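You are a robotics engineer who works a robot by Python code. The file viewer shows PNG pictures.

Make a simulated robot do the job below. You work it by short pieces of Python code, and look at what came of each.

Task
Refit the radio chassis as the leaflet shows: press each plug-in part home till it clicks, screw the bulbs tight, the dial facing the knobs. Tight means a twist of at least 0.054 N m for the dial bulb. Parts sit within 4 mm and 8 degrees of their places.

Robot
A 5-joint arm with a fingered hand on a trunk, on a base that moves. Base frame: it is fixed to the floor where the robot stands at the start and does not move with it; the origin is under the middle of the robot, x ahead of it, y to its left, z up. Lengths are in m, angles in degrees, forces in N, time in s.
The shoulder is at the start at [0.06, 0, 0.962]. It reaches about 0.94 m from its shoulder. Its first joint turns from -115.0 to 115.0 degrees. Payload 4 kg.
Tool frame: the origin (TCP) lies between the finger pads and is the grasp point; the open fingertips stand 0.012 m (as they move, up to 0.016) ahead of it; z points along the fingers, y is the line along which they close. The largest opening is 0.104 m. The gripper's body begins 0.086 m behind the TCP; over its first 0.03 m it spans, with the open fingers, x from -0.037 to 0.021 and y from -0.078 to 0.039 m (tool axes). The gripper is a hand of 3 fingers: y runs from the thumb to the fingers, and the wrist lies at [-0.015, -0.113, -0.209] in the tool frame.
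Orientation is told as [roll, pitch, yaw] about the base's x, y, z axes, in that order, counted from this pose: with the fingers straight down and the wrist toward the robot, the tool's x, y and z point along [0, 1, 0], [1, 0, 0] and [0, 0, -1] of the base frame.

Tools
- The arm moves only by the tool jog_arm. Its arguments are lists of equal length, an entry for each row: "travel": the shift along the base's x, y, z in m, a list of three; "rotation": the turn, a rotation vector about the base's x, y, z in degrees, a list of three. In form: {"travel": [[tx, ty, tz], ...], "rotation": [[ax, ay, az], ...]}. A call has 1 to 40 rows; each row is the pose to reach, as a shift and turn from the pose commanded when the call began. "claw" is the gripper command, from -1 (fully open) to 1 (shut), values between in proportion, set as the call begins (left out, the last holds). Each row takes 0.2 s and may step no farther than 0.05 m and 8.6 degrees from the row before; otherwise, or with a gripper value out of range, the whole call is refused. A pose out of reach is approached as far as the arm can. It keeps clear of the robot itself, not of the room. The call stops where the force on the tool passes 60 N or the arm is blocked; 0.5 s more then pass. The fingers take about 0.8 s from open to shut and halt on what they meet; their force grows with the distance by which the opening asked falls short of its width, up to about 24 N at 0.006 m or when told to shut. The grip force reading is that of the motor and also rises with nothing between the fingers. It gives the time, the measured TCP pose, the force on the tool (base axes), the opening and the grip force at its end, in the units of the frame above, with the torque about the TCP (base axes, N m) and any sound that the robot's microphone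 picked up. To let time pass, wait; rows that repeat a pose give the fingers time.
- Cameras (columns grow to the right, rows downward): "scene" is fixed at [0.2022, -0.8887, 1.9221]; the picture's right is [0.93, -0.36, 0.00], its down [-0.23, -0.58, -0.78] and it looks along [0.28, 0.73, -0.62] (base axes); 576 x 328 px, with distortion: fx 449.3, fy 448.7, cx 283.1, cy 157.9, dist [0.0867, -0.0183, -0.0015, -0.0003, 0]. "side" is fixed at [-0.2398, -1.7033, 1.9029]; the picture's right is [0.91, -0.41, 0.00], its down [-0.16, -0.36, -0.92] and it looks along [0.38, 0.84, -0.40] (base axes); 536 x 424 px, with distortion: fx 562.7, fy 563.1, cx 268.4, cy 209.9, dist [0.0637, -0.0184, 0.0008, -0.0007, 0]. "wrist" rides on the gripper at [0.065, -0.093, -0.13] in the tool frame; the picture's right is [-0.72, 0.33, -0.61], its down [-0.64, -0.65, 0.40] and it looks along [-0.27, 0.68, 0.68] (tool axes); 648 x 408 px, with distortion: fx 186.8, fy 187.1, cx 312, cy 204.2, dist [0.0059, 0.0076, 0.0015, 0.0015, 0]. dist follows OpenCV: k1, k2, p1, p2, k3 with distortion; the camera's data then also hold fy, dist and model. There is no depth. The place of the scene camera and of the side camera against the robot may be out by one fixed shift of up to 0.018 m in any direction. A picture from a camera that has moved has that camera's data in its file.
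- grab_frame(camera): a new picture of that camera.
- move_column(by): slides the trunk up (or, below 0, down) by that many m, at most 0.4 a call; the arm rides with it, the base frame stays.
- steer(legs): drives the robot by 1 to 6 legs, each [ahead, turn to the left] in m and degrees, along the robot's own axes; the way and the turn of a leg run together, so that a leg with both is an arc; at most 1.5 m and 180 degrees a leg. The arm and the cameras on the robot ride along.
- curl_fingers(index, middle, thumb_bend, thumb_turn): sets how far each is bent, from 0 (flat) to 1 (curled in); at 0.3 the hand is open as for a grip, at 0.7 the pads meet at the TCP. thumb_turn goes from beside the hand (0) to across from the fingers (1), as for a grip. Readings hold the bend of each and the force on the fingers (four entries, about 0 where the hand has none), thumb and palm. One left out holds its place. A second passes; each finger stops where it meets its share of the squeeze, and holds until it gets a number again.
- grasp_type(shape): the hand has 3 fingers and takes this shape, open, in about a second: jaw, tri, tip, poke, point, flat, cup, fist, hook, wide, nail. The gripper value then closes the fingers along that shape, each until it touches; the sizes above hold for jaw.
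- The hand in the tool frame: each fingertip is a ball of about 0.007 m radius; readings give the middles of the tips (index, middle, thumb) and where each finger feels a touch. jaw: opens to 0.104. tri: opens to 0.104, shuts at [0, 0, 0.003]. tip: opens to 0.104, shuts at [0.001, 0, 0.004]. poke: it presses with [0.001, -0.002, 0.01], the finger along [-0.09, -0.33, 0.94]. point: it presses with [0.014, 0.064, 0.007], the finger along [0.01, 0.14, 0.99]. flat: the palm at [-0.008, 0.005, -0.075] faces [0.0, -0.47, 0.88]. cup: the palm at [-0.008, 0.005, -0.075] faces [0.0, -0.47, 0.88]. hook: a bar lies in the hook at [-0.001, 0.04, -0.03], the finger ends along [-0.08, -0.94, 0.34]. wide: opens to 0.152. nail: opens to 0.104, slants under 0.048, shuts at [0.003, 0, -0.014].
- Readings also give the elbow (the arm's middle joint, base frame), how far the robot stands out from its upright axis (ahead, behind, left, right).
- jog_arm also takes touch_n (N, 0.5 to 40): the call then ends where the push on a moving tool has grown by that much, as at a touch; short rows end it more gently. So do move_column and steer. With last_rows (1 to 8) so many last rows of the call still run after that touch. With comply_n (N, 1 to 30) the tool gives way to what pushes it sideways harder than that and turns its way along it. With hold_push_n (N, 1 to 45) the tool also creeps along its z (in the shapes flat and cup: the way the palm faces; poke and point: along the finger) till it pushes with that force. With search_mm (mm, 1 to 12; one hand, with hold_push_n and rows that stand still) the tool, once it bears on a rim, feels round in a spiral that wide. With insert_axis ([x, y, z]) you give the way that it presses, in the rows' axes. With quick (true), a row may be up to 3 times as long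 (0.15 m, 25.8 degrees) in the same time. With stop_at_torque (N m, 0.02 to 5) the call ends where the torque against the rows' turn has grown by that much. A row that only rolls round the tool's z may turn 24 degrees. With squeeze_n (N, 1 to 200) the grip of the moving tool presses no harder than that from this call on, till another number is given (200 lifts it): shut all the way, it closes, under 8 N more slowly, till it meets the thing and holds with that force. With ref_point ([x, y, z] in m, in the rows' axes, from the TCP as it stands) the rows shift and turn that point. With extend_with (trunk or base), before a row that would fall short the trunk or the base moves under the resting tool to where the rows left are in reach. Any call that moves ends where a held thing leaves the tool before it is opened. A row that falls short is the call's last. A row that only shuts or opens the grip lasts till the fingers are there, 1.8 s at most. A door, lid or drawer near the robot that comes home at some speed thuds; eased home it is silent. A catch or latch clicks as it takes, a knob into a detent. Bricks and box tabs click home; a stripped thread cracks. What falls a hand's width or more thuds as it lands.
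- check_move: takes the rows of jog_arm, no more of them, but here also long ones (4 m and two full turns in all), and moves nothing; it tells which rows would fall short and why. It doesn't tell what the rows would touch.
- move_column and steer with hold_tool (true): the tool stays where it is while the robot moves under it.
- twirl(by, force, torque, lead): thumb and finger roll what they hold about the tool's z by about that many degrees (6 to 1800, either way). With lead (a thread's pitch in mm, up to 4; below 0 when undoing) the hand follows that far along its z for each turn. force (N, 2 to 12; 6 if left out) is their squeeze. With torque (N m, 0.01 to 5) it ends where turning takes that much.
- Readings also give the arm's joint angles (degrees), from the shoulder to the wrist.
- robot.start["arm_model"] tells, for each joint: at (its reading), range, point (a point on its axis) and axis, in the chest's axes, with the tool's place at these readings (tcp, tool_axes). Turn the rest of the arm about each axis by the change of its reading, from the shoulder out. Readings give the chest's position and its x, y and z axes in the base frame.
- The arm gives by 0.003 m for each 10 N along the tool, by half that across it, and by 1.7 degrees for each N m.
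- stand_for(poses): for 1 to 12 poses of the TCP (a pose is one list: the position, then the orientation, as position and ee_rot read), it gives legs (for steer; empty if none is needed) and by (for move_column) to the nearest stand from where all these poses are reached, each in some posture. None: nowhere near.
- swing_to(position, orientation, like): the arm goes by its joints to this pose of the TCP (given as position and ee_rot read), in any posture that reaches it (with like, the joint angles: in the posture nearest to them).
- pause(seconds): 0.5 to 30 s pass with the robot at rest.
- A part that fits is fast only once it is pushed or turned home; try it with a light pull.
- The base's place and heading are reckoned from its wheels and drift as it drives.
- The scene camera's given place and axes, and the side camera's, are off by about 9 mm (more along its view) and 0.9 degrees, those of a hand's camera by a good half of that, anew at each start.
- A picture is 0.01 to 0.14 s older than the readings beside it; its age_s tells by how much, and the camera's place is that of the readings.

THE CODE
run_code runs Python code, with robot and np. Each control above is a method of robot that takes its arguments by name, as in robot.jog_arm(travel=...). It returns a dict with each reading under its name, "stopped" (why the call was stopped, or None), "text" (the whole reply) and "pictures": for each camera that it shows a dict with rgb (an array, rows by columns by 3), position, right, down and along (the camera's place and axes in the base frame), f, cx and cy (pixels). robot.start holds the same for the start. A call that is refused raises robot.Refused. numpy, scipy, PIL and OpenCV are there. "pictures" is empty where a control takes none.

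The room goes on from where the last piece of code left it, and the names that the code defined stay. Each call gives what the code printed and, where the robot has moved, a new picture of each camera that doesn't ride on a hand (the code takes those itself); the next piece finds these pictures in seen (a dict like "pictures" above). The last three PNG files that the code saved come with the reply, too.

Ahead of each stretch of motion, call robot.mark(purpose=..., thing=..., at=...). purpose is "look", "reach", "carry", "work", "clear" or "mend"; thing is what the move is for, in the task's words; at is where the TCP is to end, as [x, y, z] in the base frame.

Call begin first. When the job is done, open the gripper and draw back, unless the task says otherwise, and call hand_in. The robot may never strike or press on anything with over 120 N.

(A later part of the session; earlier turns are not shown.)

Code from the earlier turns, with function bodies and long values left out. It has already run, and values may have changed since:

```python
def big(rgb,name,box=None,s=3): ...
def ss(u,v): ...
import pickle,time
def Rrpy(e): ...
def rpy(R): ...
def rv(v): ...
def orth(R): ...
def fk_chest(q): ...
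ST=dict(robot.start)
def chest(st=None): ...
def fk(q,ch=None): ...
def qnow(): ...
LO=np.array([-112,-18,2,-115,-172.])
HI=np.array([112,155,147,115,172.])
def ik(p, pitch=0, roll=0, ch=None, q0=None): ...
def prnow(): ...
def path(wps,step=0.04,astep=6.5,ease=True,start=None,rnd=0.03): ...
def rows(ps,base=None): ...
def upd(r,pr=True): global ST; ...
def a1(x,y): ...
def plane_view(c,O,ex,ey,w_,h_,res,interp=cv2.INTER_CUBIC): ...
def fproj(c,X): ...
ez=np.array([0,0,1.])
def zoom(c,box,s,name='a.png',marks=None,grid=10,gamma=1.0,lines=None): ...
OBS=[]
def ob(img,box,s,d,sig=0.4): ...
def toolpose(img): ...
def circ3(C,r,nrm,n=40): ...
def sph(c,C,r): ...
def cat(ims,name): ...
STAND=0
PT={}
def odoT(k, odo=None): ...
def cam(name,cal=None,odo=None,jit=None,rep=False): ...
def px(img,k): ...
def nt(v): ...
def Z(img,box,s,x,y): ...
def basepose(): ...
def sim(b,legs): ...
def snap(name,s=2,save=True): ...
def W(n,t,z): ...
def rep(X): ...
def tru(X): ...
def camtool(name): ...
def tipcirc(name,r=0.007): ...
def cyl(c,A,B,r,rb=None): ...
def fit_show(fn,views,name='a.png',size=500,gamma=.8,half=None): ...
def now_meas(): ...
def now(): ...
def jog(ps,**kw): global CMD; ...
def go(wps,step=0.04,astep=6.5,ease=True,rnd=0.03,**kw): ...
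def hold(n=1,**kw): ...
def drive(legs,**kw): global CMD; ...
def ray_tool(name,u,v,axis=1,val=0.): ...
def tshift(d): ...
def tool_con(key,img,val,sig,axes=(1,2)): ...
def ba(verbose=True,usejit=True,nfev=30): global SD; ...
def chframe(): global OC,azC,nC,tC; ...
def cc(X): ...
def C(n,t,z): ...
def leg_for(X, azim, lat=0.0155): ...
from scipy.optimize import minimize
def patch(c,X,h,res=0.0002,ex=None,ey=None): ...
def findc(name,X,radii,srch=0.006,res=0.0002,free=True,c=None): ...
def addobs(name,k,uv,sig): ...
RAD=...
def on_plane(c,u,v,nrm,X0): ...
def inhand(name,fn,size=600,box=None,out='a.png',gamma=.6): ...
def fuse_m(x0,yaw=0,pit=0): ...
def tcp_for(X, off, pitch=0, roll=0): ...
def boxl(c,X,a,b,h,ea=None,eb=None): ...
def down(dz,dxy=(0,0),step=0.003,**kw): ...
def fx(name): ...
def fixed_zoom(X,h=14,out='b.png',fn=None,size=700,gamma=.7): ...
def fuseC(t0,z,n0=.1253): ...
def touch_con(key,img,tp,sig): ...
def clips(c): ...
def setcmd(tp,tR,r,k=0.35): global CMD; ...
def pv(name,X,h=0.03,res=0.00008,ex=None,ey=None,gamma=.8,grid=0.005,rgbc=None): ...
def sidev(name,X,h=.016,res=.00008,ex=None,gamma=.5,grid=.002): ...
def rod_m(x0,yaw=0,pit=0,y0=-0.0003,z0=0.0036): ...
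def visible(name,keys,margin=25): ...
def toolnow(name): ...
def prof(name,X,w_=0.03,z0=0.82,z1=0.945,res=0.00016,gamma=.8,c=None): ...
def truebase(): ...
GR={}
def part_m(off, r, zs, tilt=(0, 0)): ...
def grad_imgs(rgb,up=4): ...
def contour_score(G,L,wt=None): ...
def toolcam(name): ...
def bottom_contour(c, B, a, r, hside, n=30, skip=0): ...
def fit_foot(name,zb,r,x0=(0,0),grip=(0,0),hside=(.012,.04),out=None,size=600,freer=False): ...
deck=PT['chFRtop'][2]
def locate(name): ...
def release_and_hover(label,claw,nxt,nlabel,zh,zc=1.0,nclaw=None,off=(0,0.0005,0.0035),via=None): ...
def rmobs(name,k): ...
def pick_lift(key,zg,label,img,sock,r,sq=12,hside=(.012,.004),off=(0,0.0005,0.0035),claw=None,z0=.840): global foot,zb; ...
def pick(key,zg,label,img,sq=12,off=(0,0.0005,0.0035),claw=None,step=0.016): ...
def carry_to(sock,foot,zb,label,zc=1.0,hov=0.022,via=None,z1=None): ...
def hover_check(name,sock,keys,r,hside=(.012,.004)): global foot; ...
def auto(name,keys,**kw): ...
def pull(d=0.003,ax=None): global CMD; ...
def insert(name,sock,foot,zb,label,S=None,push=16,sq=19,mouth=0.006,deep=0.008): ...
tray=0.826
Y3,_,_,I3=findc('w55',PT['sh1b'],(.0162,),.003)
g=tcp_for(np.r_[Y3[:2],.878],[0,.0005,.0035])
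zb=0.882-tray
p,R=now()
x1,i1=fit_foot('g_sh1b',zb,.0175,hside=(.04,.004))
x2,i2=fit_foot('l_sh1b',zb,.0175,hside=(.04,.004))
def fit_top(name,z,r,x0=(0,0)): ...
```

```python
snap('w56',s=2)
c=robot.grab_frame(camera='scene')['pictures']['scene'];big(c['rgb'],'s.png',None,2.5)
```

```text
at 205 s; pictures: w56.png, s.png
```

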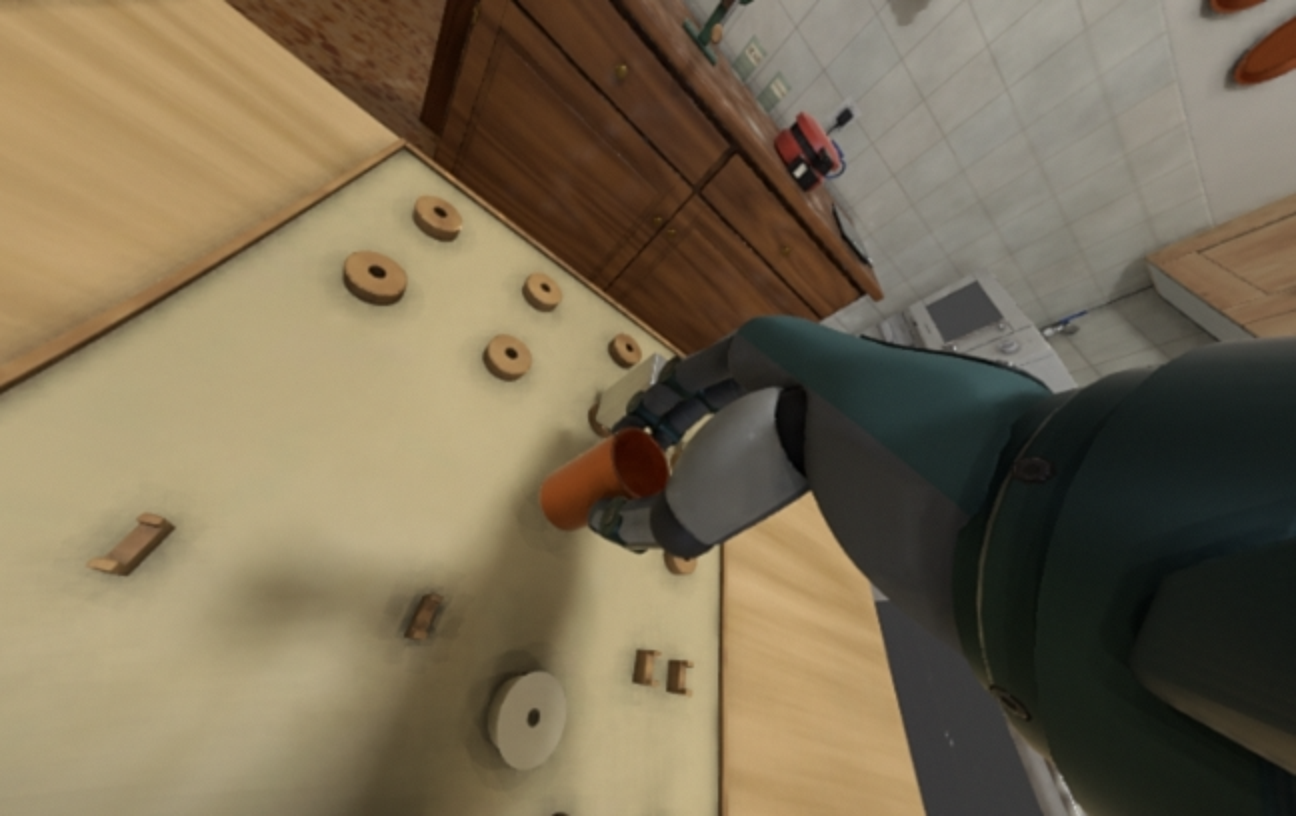

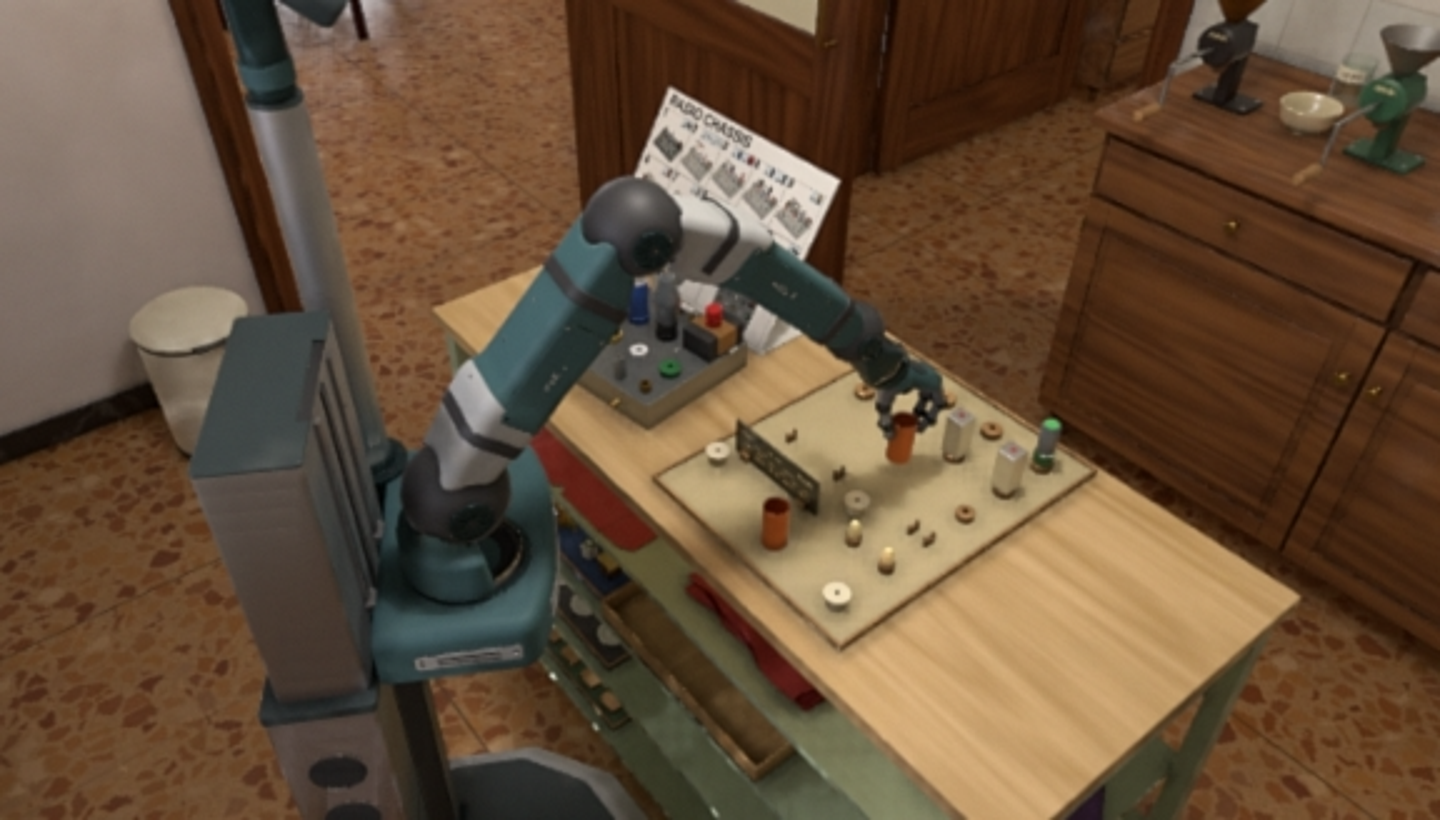

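```python
foot=np.array([0.0005,0.002])
carry_to('yel1',foot,zb,'orange shield',zc=1.028,hov=0.076,via=[W(.69,.14,1.0)],z1=0.975)
snap('w57',s=2)
auto('w57',['white1','white2','green','bh1','bh2'],srch=.003,out='b.png')
```

```text
t 209.2 p [0.5349, 0.5769, 1.0125] e [0.1, 0.1, 64.0] F [0.3, 0.2, -0.4] T [-0.03, -0.02, -0.01] w 0.0299 g 3.4 ff [2.4, 1.6, 0.0, 0.1, 3.5, 0.1] stop None ['touch: [[0.008, 0.0167, 0.0037], [-0.0046, 0.0164, 0.0042], [0.0006, -0.0176, 0.0027]]', "joints allow a turn about the tool's z of: [0.0, 0.0]"]
white1 d(mm) [0.8 0.3] r [ 3.7 13.9] [271.4 305.7]
bh1 d(mm) [0.5 0.5] r [4.4 8.9] [219.7 266.1]
at 209 s; pictures: scene, side, w57.png, b.png
```

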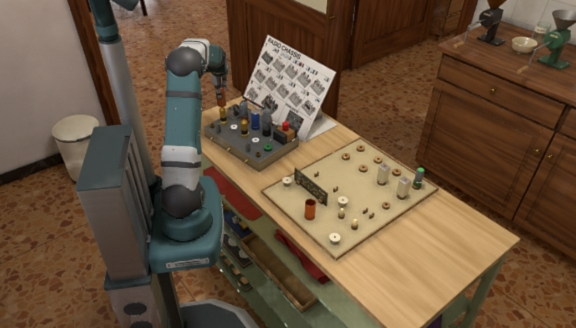

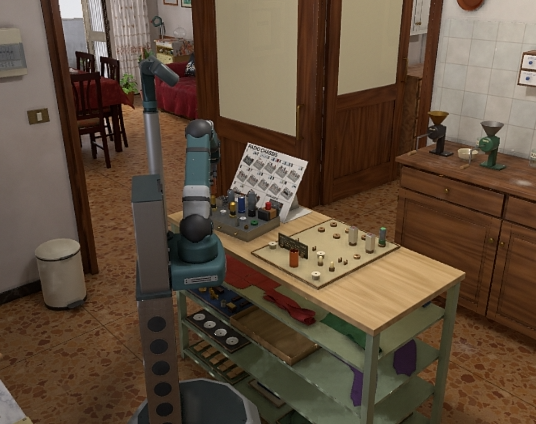

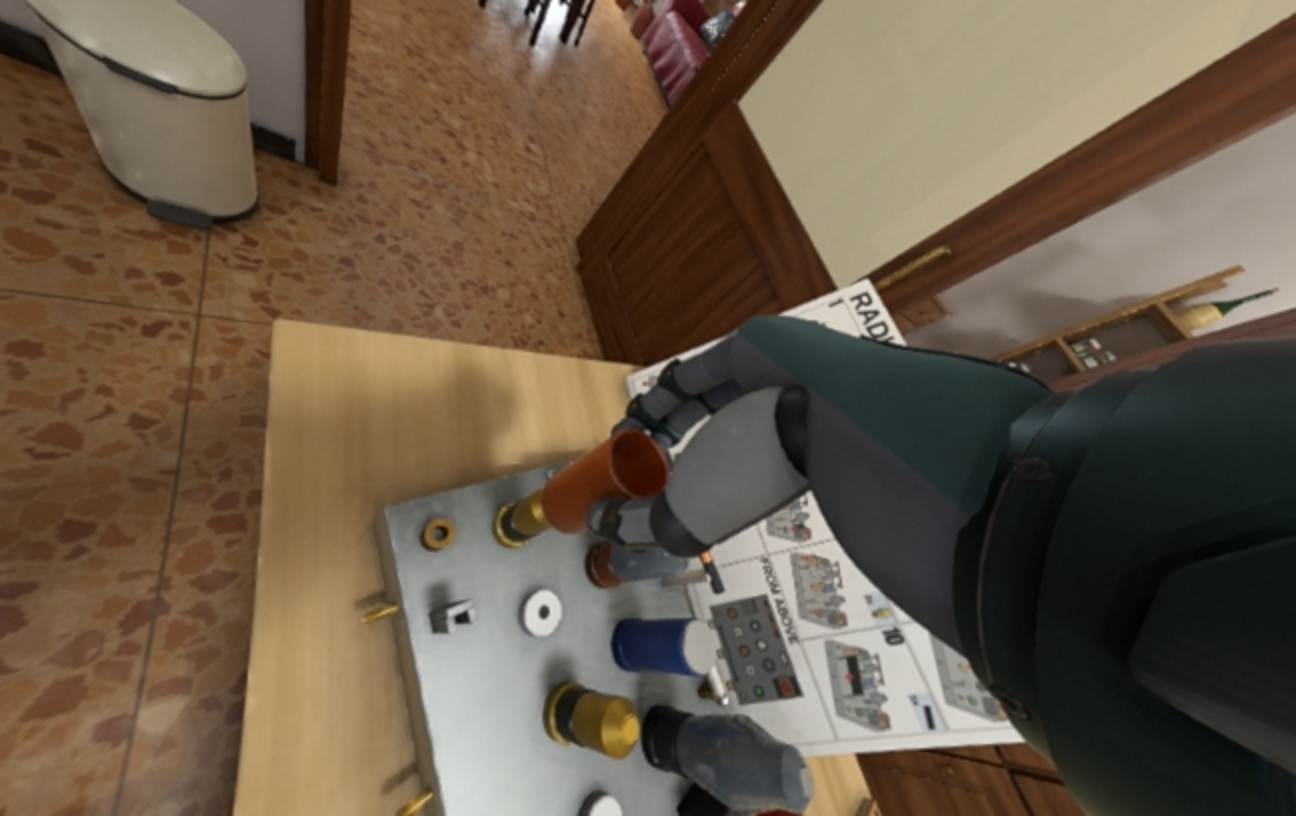

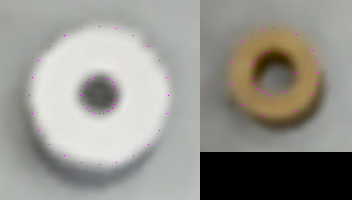

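```python
ba(False);chframe()
x,I=fit_foot('w57',zb,.0175,x0=foot,hside=(.012,.03));Y,rr=fit_top('w57',zb-0.068,.0165,x0=(.001,.0027))
p,R=locate('w57');print('foot',x,'top',Y,rr,'socket',R.T@(PT['yel1']-p),'cmd-meas',R.T@(tru(now()[0])-p))
c=cam('w57')
L=[fproj(c,circ3(PT['yel1'],.0155,ez)),fproj(c,circ3(np.r_[PT['yel1'][:2],.870],.0175,ez)),fproj(c,circ3(np.r_[PT['yel2'][:2],.870],.0175,ez)),fproj(c,circ3(PT['yel2'],.0155,ez)),fproj(c,circ3(np.r_[PT['yel2'][:2],.936],.012,ez))]
cat([I,zoom(c,(230,200,350,390),600/190*1.5,None,lines=L,gamma=.8)],'a.png')
zoom(c,(345,285,415,360),12,'b.png',grid=0)
```

```text
foot [-0.0011  0.0006  0.0177] top [ 0.0021  0.001  -0.012 ] [0.0155] socket [-0.0011  0.0039  0.1316] cmd-meas [-0.0016  0.0008 -0.0001]
at 209 s; pictures: a.png, b.png
```

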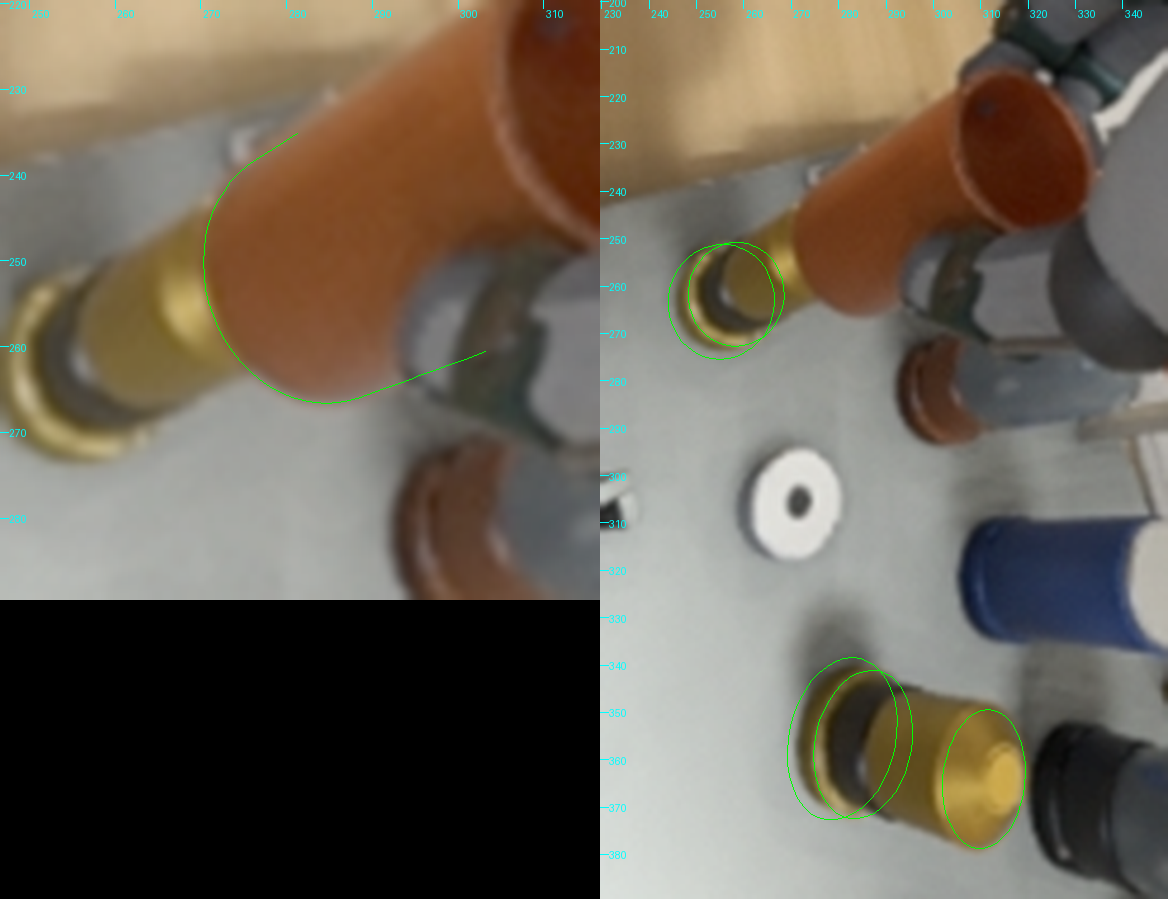

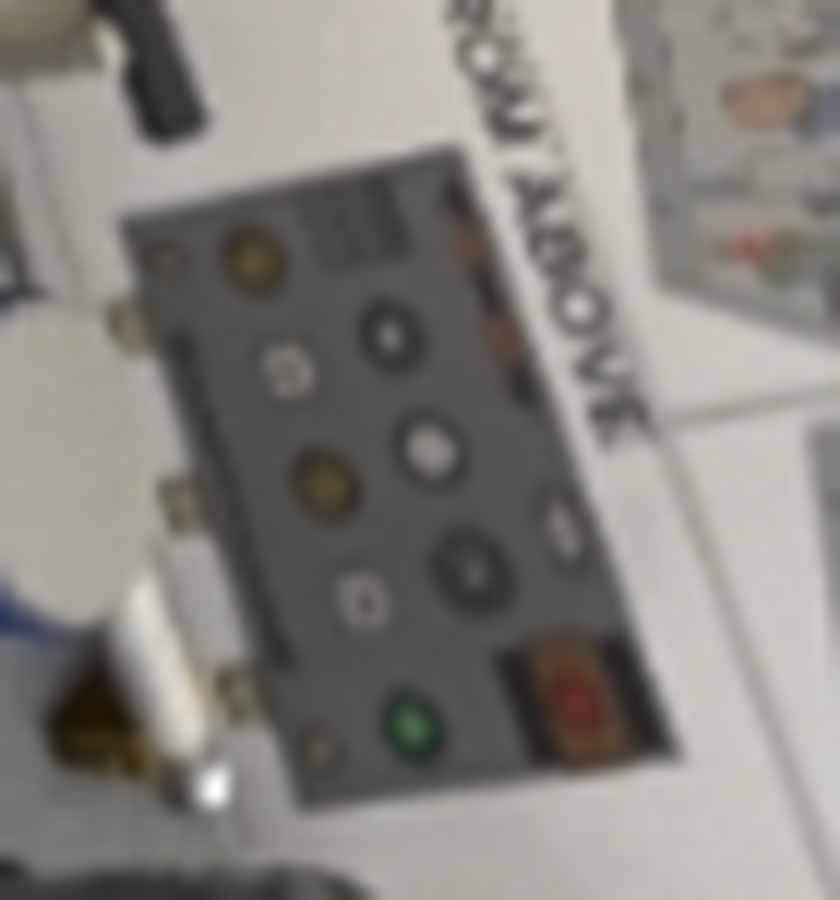

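```python
def shield_down(name,sock,foot,zb,zend=0.868):
    p,R=locate(name);Q,_=odoT(STAND);S=R.T@(PT[sock]-p);err=R@np.r_[S[:2]-foot[:2],0]
    err=err-0.6*(tru(now()[0])-p);err[2]=0;err=Q.T@err;print('err',err)
    p0,R0_=now();robot.mark(purpose='work',thing='orange shield',at=[p0[0]+err[0],p0[1]+err[1],deck+zb])
    Ra=fk(ik(p0)[0])[1];Rb=fk(ik(p0+err)[0])[1]@Ra.T@R0_
    zs=list(np.linspace(p0[2]-.006,0.888+zb,5))+list(np.linspace(0.888+zb,zend+zb,7)[1:])
    r=jog([(np.r_[(p0+err)[:2],z],Rb) for z in zs],touch_n=4);print('bottom z',r['position'][2]-zb,ST['fingertips']);return r
r=shield_down('w57','yel1',np.array([-.0004,.0010]),zb)
time.sleep(.3);snap('w58',save=False);zoom(cam('w58'),(220,170,380,330),6,'a.png',gamma=.8)
```

```text
err [0.0008 0.0023 0.    ]
t 213.5 p [0.5328, 0.5806, 0.9249] e [0.2, 0.1, 64.0] F [-0.2, 1.1, -0.4] T [-0.01, 0.02, 0.01] w 0.0309 g 3.5 ff [2.4, 1.6, 0.0, 0.1, 3.3, 0.0] stop None ['touch: [[0.0064, 0.0171, 0.0042], [-0.0061, 0.0179, 0.004], [0.0001, -0.017, 0.0028]]', "joints allow a turn about the tool's z of: [0.0, 0.0]"]
bottom z 0.8689 [[0.0078, 0.0215, 0.0039], [-0.0091, 0.0214, 0.0039], [0.0003, -0.0236, 0.0027]]
at 214 s; pictures: scene, side, a.png
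```

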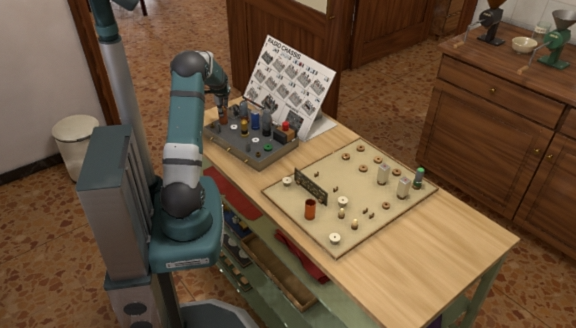

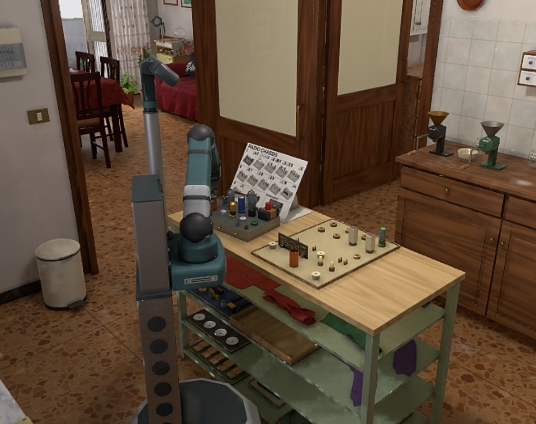

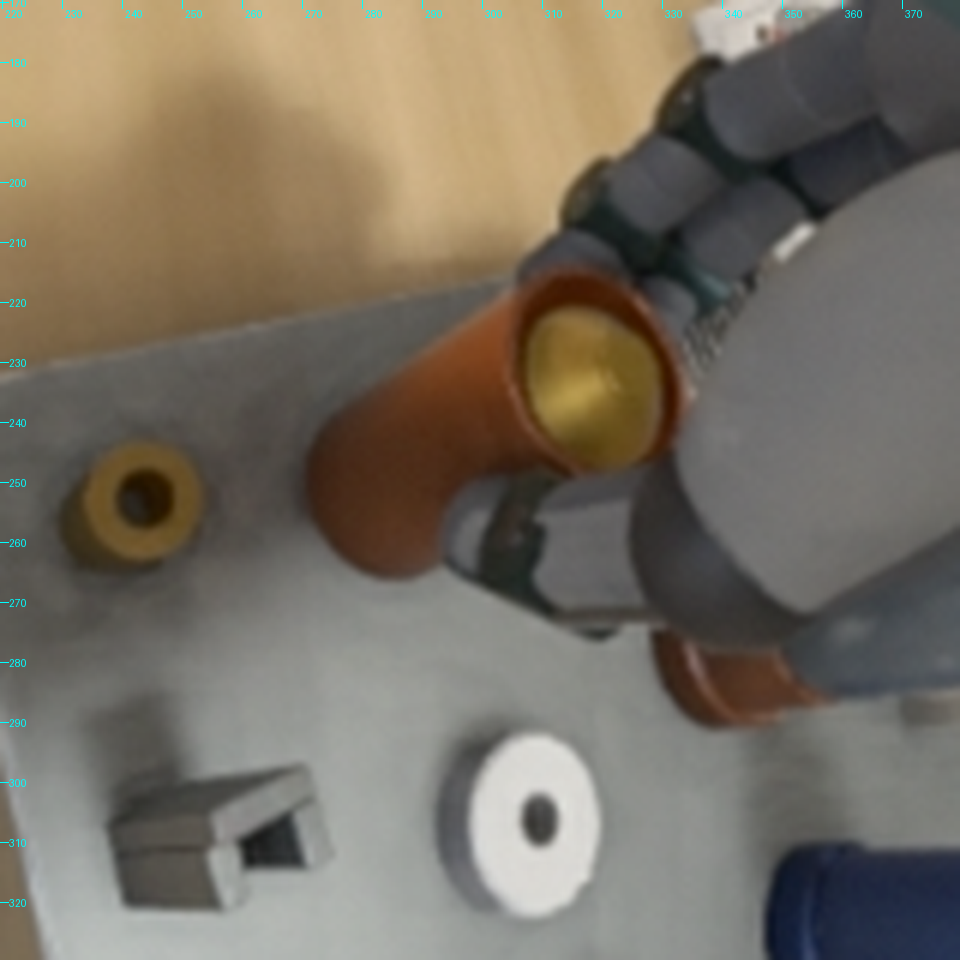

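```python
r=down(0.008,step=0.002,touch_n=12,claw=1,squeeze_n=14);print('bottom z',r['position'][2]-zb,ST['fingertips'])
time.sleep(.3);snap('w59',save=False);zoom(cam('w59'),(220,170,380,330),6,'a.png',gamma=.8)
```

```text
t 214.7 p [0.5369, 0.5806, 0.9235] e [0.2, -0.3, 64.0] F [0.9, -2.9, 10.5] T [-0.05, 0.04, -0.01] w 0.0298 g 13.9 ff [6.4, 6.6, 0.1, 0.1, 14.3, 0.0] stop None ['touch: [[0.0068, 0.0158, 0.0032], [-0.0057, 0.016, 0.0029], [0.0001, -0.0182, 0.0033]]', "joints allow a turn about the tool's z of: [0.0, 0.0]"]
bottom z 0.8674999999999999 [[0.0089, 0.0204, 0.0027], [-0.009, 0.0199, 0.0023], [0.0003, -0.0236, 0.0027]]
at 215 s; pictures: scene, side, a.png
```

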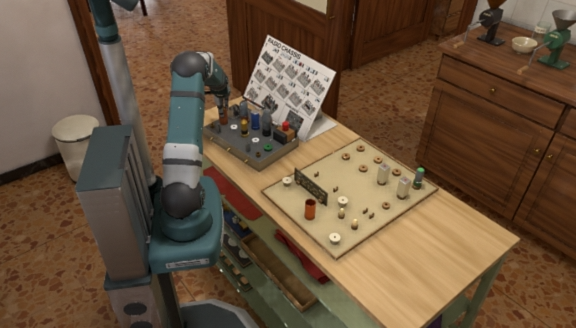

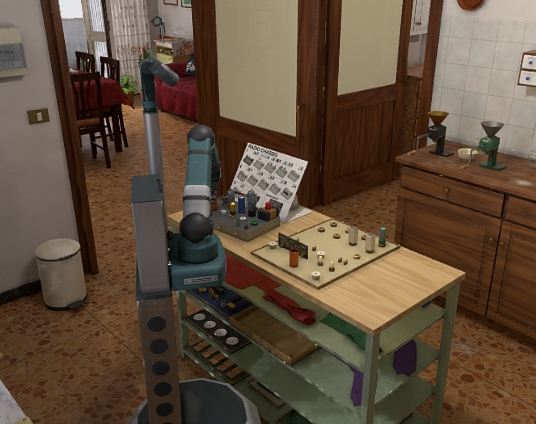

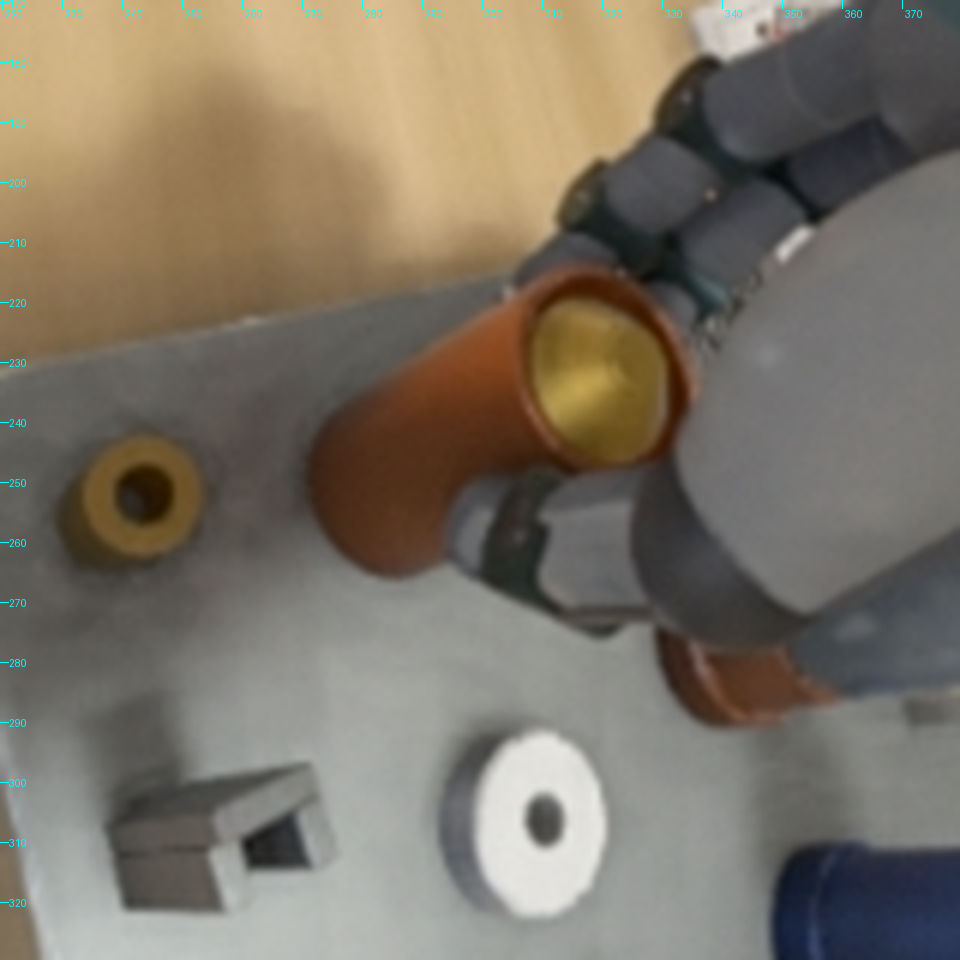

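```python
auto('w59',['white1','bh1'],srch=.003,out='b.png');auto('w58',['white1','bh1'],srch=.003,out='b.png');ba(False);chframe()
ims=[]
for nm in('w58','w59'):
    c=cam(nm);G=grad_imgs(c['rgb'])
    best=[]
    for z in np.arange(.866,.880,.001):
        def L(x): return bottom_contour(c,np.array([PT['yel1'][0]+x[0],PT['yel1'][1]+x[1],z]),ez,.0176,(.02,.005))
        s=minimize(lambda x:-contour_score(G,L(x/1000)),[0,0],method='Nelder-Mead',options=dict(initial_simplex=[[0,0],[.7,0],[0,.7]]))
        best.append((round(z,3),np.round(s.x,1).tolist(),round(-s.fun,1)))
    print(nm,best)
    L=[fproj(c,circ3(np.r_[PT['yel1'][:2],z],.0176,ez)) for z in(.870,.938)]
    ims.append(zoom(c,(260,200,350,290),8,None,lines=L,gamma=.7))
cat(ims,'a.png');print(deck,PT['yel1'],PT['white1'])
```

```text
white1 d(mm) [0.1 0.3] r [ 3.8 14. ] [310.1 306.2]
bh1 d(mm) [-0.   0.3] r [4.5 9. ] [243.6 252. ]
white1 d(mm) [1.6 0.2] r [ 3.8 13.9] [309.3 306.3]
bh1 d(mm) [1.4 0.3] r [4.5 9.1] [243.7 252.6]
w58 [(np.float64(0.866), [0.8, 1.9], np.float64(30.3)), (np.float64(0.867), [0.3, 1.7], np.float64(30.4)), (np.float64(0.868), [-0.1, 1.4], np.float64(30.5)), (np.float64(0.869), [-0.6, 1.1], np.float64(30.6)), (np.float64(0.87), [-1.0, 0.8], np.float64(30.7)), (np.float64(0.871), [-1.4, 0.6], np.float64(30.7)), (np.float64(0.872), [-1.9, 0.3], np.float64(30.7)), (np.float64(0.873), [-2.3, 0.1], np.float64(30.7)), (np.float64(0.874), [-2.8, -0.2], np.float64(30.6)), (np.float64(0.875), [-3.3, -0.5], np.float64(30.5)), (np.float64(0.876), [-3.7, -0.8], np.float64(30.3)), (np.float64(0.877), [-4.2, -1.0], np.float64(30.1)), (np.float64(0.878), [-4.6, -1.3], np.float64(29.9)), (np.float64(0.879), [-5.1, -1.5], np.float64(29.6)), (np.float64(0.88), [-5.5, -1.8], np.float64(29.3))]
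w59 [(np.float64(0.866), [0.9, 1.9], np.float64(30.5)), (np.float64(0.867), [0.4, 1.6], np.float64(30.6)), (np.float64(0.868), [-0.0, 1.3], np.float64(30.6)), (np.float64(0.869), [-0.5, 1.0], np.float64(30.6)), (np.float64(0.87), [-1.0, 0.7], np.float64(30.6)), (np.float64(0.871), [-1.5, 0.5], np.float64(30.6)), (np.float64(0.872), [-1.9, 0.2], np.float64(30.5)), (np.float64(0.873), [-2.3, -0.0], np.float64(30.4)), (np.float64(0.874), [-2.8, -0.3], np.float64(30.3)), (np.float64(0.875), [-3.3, -0.6], np.float64(30.1)), (np.float64(0.876), [-3.7, -0.9], np.float64(29.9)), (np.float64(0.877), [-4.2, -1.2], np.float64(29.6)), (np.float64(0.878), [-4.7, -1.4], np.float64(29.3)), (np.float64(0.879), [-5.1, -1.7], np.float64(29.0)), (np.float64(0.88), [-5.6, -2.0], np.float64(28.7))]
0.8696748103646643 [0.5252 0.5859 0.8813] [0.5513 0.5298 0.8813]
at 215 s; pictures: b.png, a.png
```

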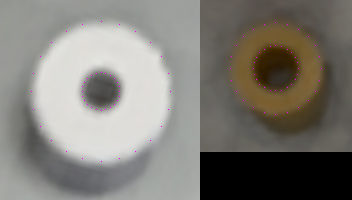

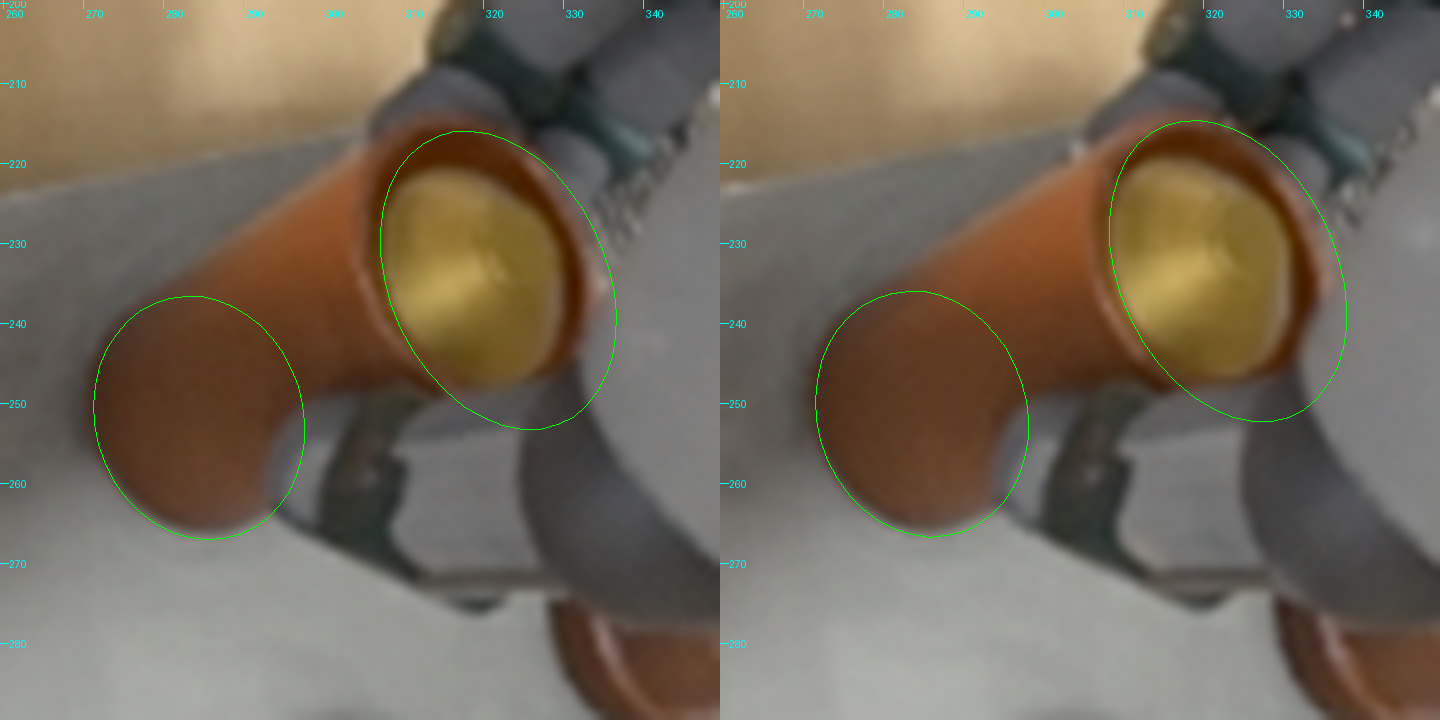

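```python
r=down(0.004,step=0.002,touch_n=7,claw=1,squeeze_n=20);print('bottom z',r['position'][2]-zb,ST['fingertips'])
```

```text
t 215.5 p [0.5365, 0.5803, 0.9204] e [0.2, -0.5, 64.1] F [1.5, -4.3, 15.5] T [-0.02, -0.02, -0.04] w 0.0284 g 20.2 ff [9.3, 11.1, 0.0, 0.0, 21.0, 0.0] stop None ['touch: [[0.0068, 0.0156, 0.0037], [-0.006, 0.0158, 0.004], [0.0003, -0.0175, 0.0034]]', "joints allow a turn about the tool's z of: [0.0, 0.0]"]
bottom z 0.8644 [[0.0077, 0.0188, 0.003], [-0.0091, 0.019, 0.0026], [0.0003, -0.0236, 0.0027]]
at 215 s; pictures: scene, side
```

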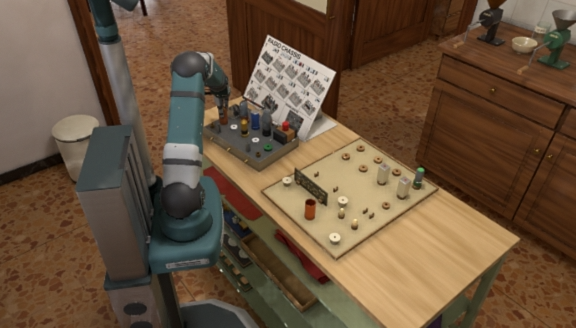

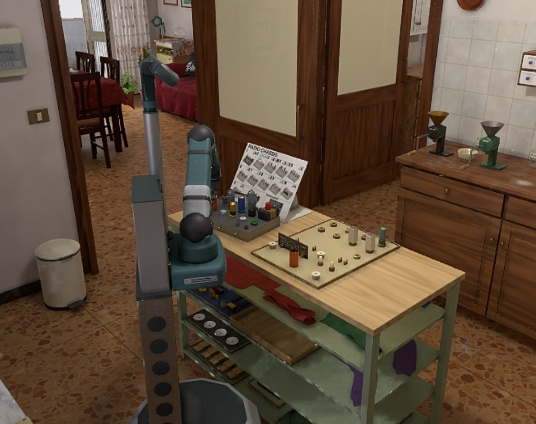

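```python
for z in(1.0,.95,.92,.882):
    p=tcp_for(np.r_[PT['sh2'][:2],z],(0,0.0005,0.0035));print(z,p,ik(p))
print(LO,HI,GR['sh1b'] if 'sh1b' in GR else GR.keys())
print(PT['sh2'],[o for o in OBS if o[1]=='sh2'])
```

```text
1.0 [0.662  0.0155 1.0035] (array([-14.0161,  -7.7087, 140.0425,  10.6662,   0.    ]), np.float64(4.336808689942018e-17))
0.95 [0.662  0.0155 0.9535] (array([-14.0053,  -0.5178, 143.2447,   0.2731,   0.    ]), np.float64(6.632930204189528e-16))
0.92 [0.662  0.0155 0.9235] (array([-13.9988,   4.6275, 144.4757,  -6.1032,   0.    ]), np.float64(3.522329510681441e-11))
0.882 [0.662  0.0155 0.8855] (array([-13.9906,  11.8978, 145.2341, -14.1319,   0.    ]), np.float64(3.791112862993981e-13))
[-112.  -18.    2. -115. -172.] [112. 155. 147. 115. 172.] dict_keys(['cap', 'redplug', 'tubeB', 'tubeK', 'y1', 'y2', 'sh1'])
[0.6568 0.0217 0.8939] [('w1', 'sh2', 384.1875, 392.6875, 0.5), ('scene', 'sh2', 310.0625, 201.8125, 0.4), ('side', 'sh2', 293.8, 250.0, 0.6)]
at 215 s; pictures: none, as the robot has not moved
```

```python
p,R=now();pm,_=now_meas()
robot.mark(purpose='clear',thing='orange shield',at=[p[0],p[1],0.985])
jog([(np.r_[p[:2],pm[2]-.001],R)],claw=0.1)
h=tcp_for(np.r_[PT['sh2'][:2],.916],(0,0.001,0.0035))
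robot.mark(purpose='reach',thing='orange shield',at=h.tolist())
go([np.r_[p[:2],.985],np.r_[rep(W(.655,.1,1))[:2],.985],np.r_[h[:2],.965],h],rnd=0.025);time.sleep(.5)
snap('w60',s=2)
auto('w60',['sh2','knob1','knob2','knob3'],srch=.004,out='b.png')
```

```text
t 216.1 p [0.5356, 0.5819, 0.9198] e [0.1, 0.1, 64.1] F [0.5, 0.1, -0.5] T [0.01, 0.01, 0.02] w 0.0327 g 0.0 ff [0.0, 0.4, 0.1, 0.0, 0.3, 0.0] stop None ['touch: [-, [-0.0057, 0.0161, 0.0031], [-0.0002, -0.0193, 0.0031]]', "joints allow a turn about the tool's z of: [0.0, 0.0]"]
t 220.5 p [0.662, 0.0186, 0.9191] e [0.0, 0.1, 0.8] F [-0.1, 0.0, -0.7] T [0.0, 0.01, -0.01] w 0.0471 g 0.1 ff [0.0, 0.0, 0.0, 0.0, 0.1, 0.0] stop None ["joints allow a turn about the tool's z of: [0.0, 0.0]"]
sh2 d(mm) [2.5 0.7] r [16.4] [300.3 242.4]
knob1 d(mm) [ 1.4 -0.4] r [ 2.9 17.1] [137.1 158.2]
knob2 d(mm) [1. 1.] r [ 2.3 17. ] [309.2 186.8]
knob3 d(mm) [1.5 0.2] r [ 2.3 17.5] [351.8 285.7]
at 221 s; pictures: scene, side, w60.png, b.png
```

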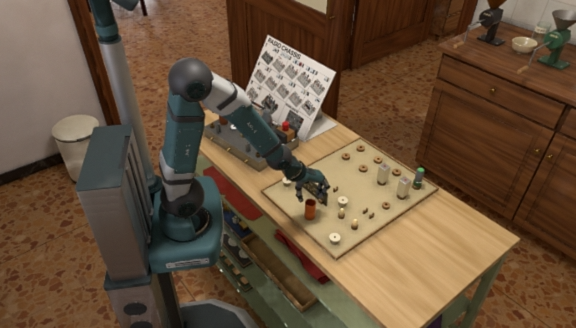

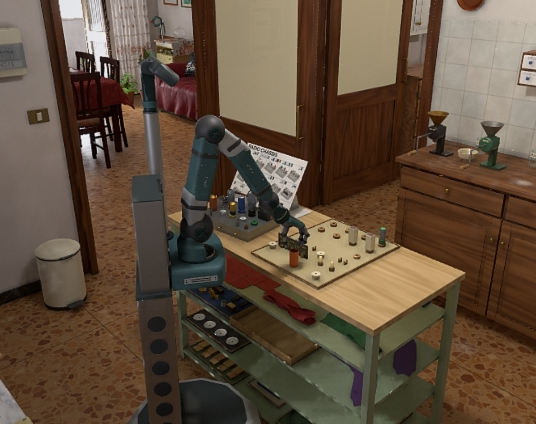

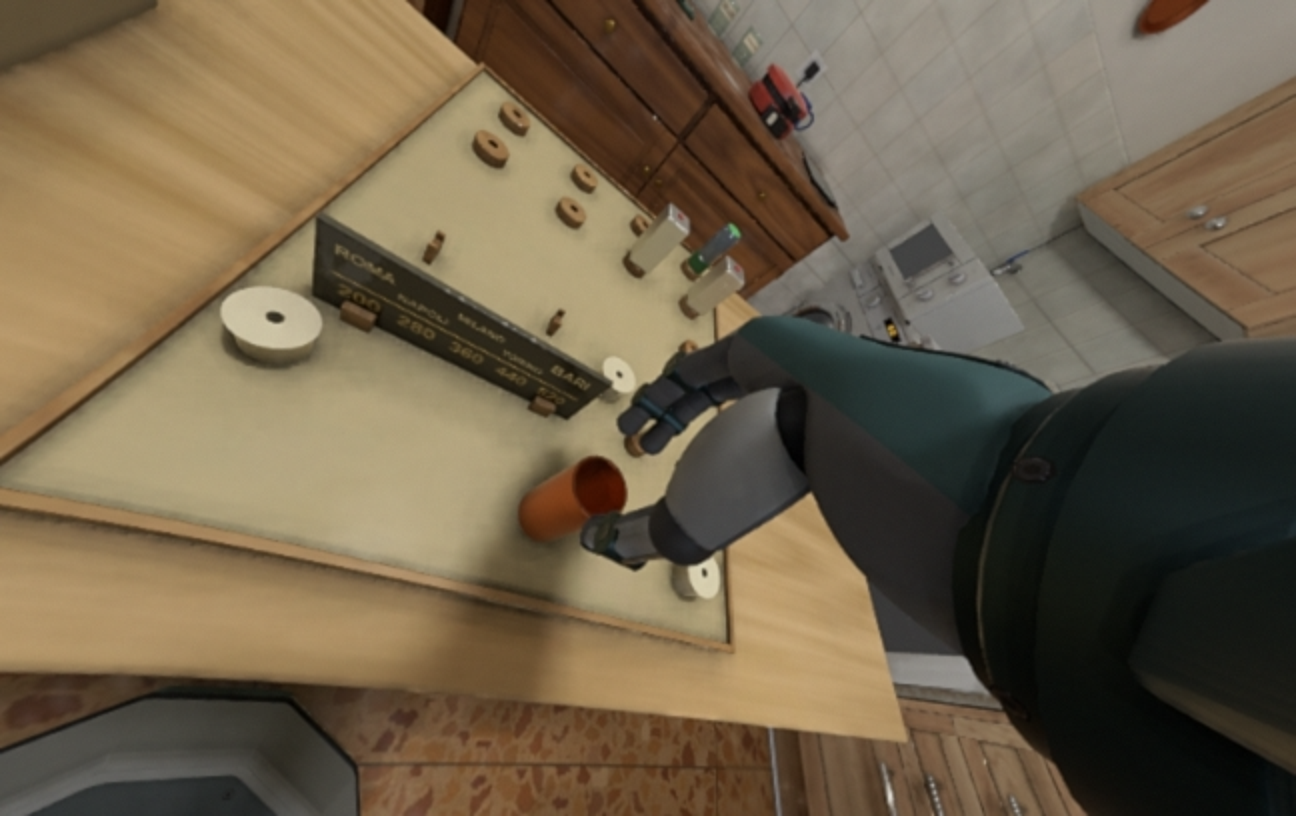

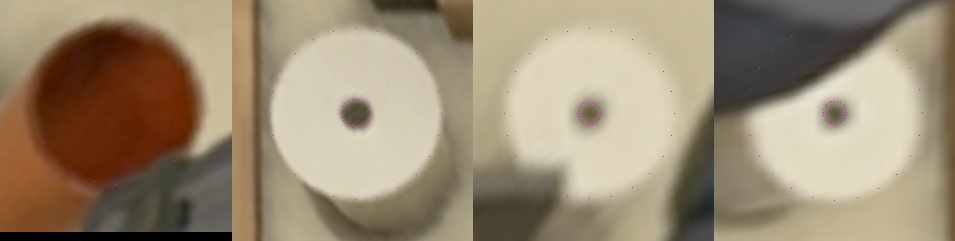

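```python
ba(False)
pm,Rm=locate('w60');print(PT['sh2'],Rm.T@(PT['sh2']-pm))
X=np.r_[PT['sh2'][:2],.8785];off=np.array([0,0.0002,0.0035]);Q,_=odoT(STAND);p,R=now()
g=p+Q.T@(X-Rm@off-pm);g0=tcp_for(X,off);print('corr',g-g0);g=g0+0.6*(g-g0);g[2]=.882
robot.mark(purpose='reach',thing='orange shield',at=g.tolist())
go([p+(g-p)*[1,1,.35],g],step=.016,rnd=.008)
r=hold(4,claw=0.44,squeeze_n=5);time.sleep(.3);print(ST['fingertips'])
snap('g_sh2',save=False);zb=ST['position'][2]-tray
x,I=fit_foot('g_sh2',zb,.0175,hside=(.012,.03));Y,rr=fit_top('g_sh2',zb-0.068,.0165);print(zb,x,Y,rr);I.save('a.png')
```

```text
[0.6572 0.0218 0.8945] [-0.0017  0.0025  0.0246]
corr [ 0.0006 -0.0012  0.0003]
t 221.7 p [0.6647, 0.0147, 0.8826] e [0.0, 0.0, 0.4] F [-0.1, 0.5, 0.5] T [-0.02, 0.02, 0.0] w 0.0471 g 0.0 ff [0.0, 0.1, 0.0, 0.0, 0.0, 0.1] stop None ["joints allow a turn about the tool's z of: [0.0, 0.0]"]
t 223.3 p [0.6647, 0.0147, 0.8828] e [0.0, 0.0, 0.4] F [-0.2, -0.3, 0.4] T [0.02, 0.01, -0.02] w 0.0323 g 5.4 ff [2.2, 1.6, 0.0, 0.1, 3.4, 0.0] stop None ['mean force: [-0.13, -0.01, -0.08]', 'touch: [[0.0076, 0.0171, 0.0047], [-0.0074, 0.0156, 0.0028], [0.0026, -0.0172, 0.003]]', "joints allow a turn about the tool's z of: [0.0, 0.0]"]
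[[0.0081, 0.0231, 0.0042], [-0.0092, 0.0223, 0.003], [0.0006, -0.0237, 0.003]]
0.05680000000000007 [-0.0006  0.0026  0.0176] [ 0.0001  0.003  -0.0112] [0.0161]
at 223 s; pictures: scene, side, a.png
```

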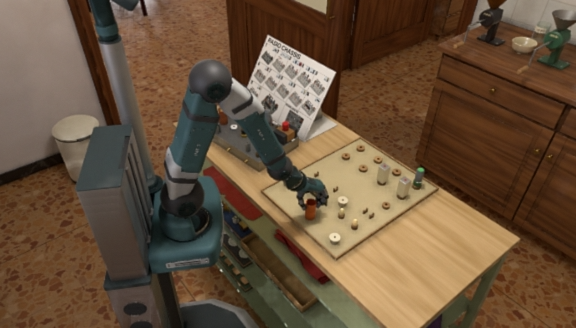

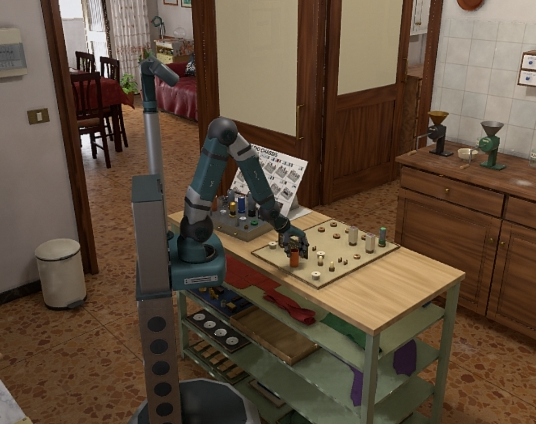

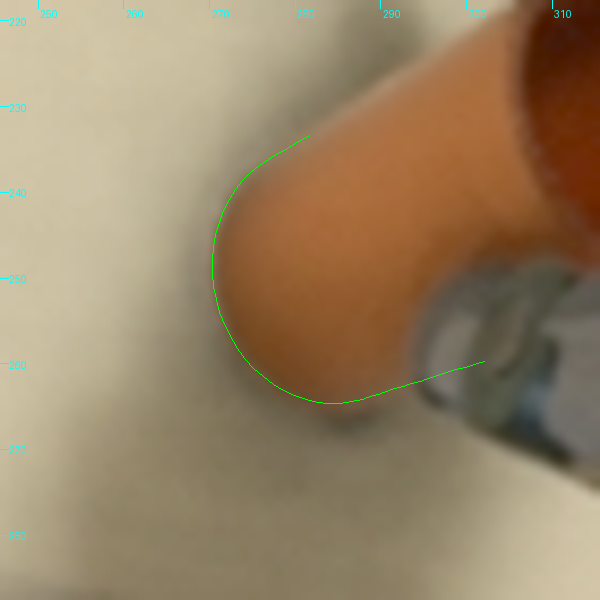

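```python
foot=np.array([-0.0003,0.0020])
carry_to('yel2',foot,zb,'orange shield',zc=1.025,hov=0.075,via=[W(.655,.12,1.0)],z1=0.97)
snap('w61',s=2)
auto('w61',['white1','white2','green','bh1','bh2'],srch=.003,out='b.png')
ba(False);chframe()
x,I=fit_foot('w61',zb,.0175,x0=foot,hside=(.012,.03));Y,rr=fit_top('w61',zb-0.068,.0165,x0=(.001,.0027))
p,R=locate('w61');print('foot',x,'top',Y,rr,'socket',R.T@(PT['yel2']-p),'cmd-meas',R.T@(tru(now()[0])-p));I.save('a.png')
```

```text
t 227.0 p [0.5851, 0.4653, 1.0135] e [-0.1, -0.2, 54.8] F [0.0, 0.5, 0.8] T [-0.01, -0.01, 0.01] w 0.0316 g 5.4 ff [2.6, 1.1, 0.0, 0.0, 3.7, 0.0] stop None ['touch: [[0.008, 0.0173, 0.0037], [-0.0072, 0.0163, 0.0038], [0.0021, -0.0175, 0.0028]]', "joints allow a turn about the tool's z of: [0.0, 0.0]"]
white1 d(mm) [-1.2  0.5] r [ 3.7 13.9] [240.3 223.6]
white2 d(mm) [-1.1  0.5] r [ 3.5 13.8] [276.9 302.4]
green d(mm) [-1.1  0.7] r [ 3.3 16.9] [299.5 344.5]
bh1 d(mm) [-1.   0.5] r [4.2 9. ] [181.8 187.3]
bh2 d(mm) [-1.5 -0.1] r [4.  9.1] [268.4 387.7]
foot [0.0002 0.0017 0.0175] top [ 0.0004  0.0024 -0.0112] [0.0155] socket [-0.0013  0.0024  0.1312] cmd-meas [-0.0008  0.0002 -0.0006]
at 227 s; pictures: scene, side, w61.png, b.png, a.png
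```

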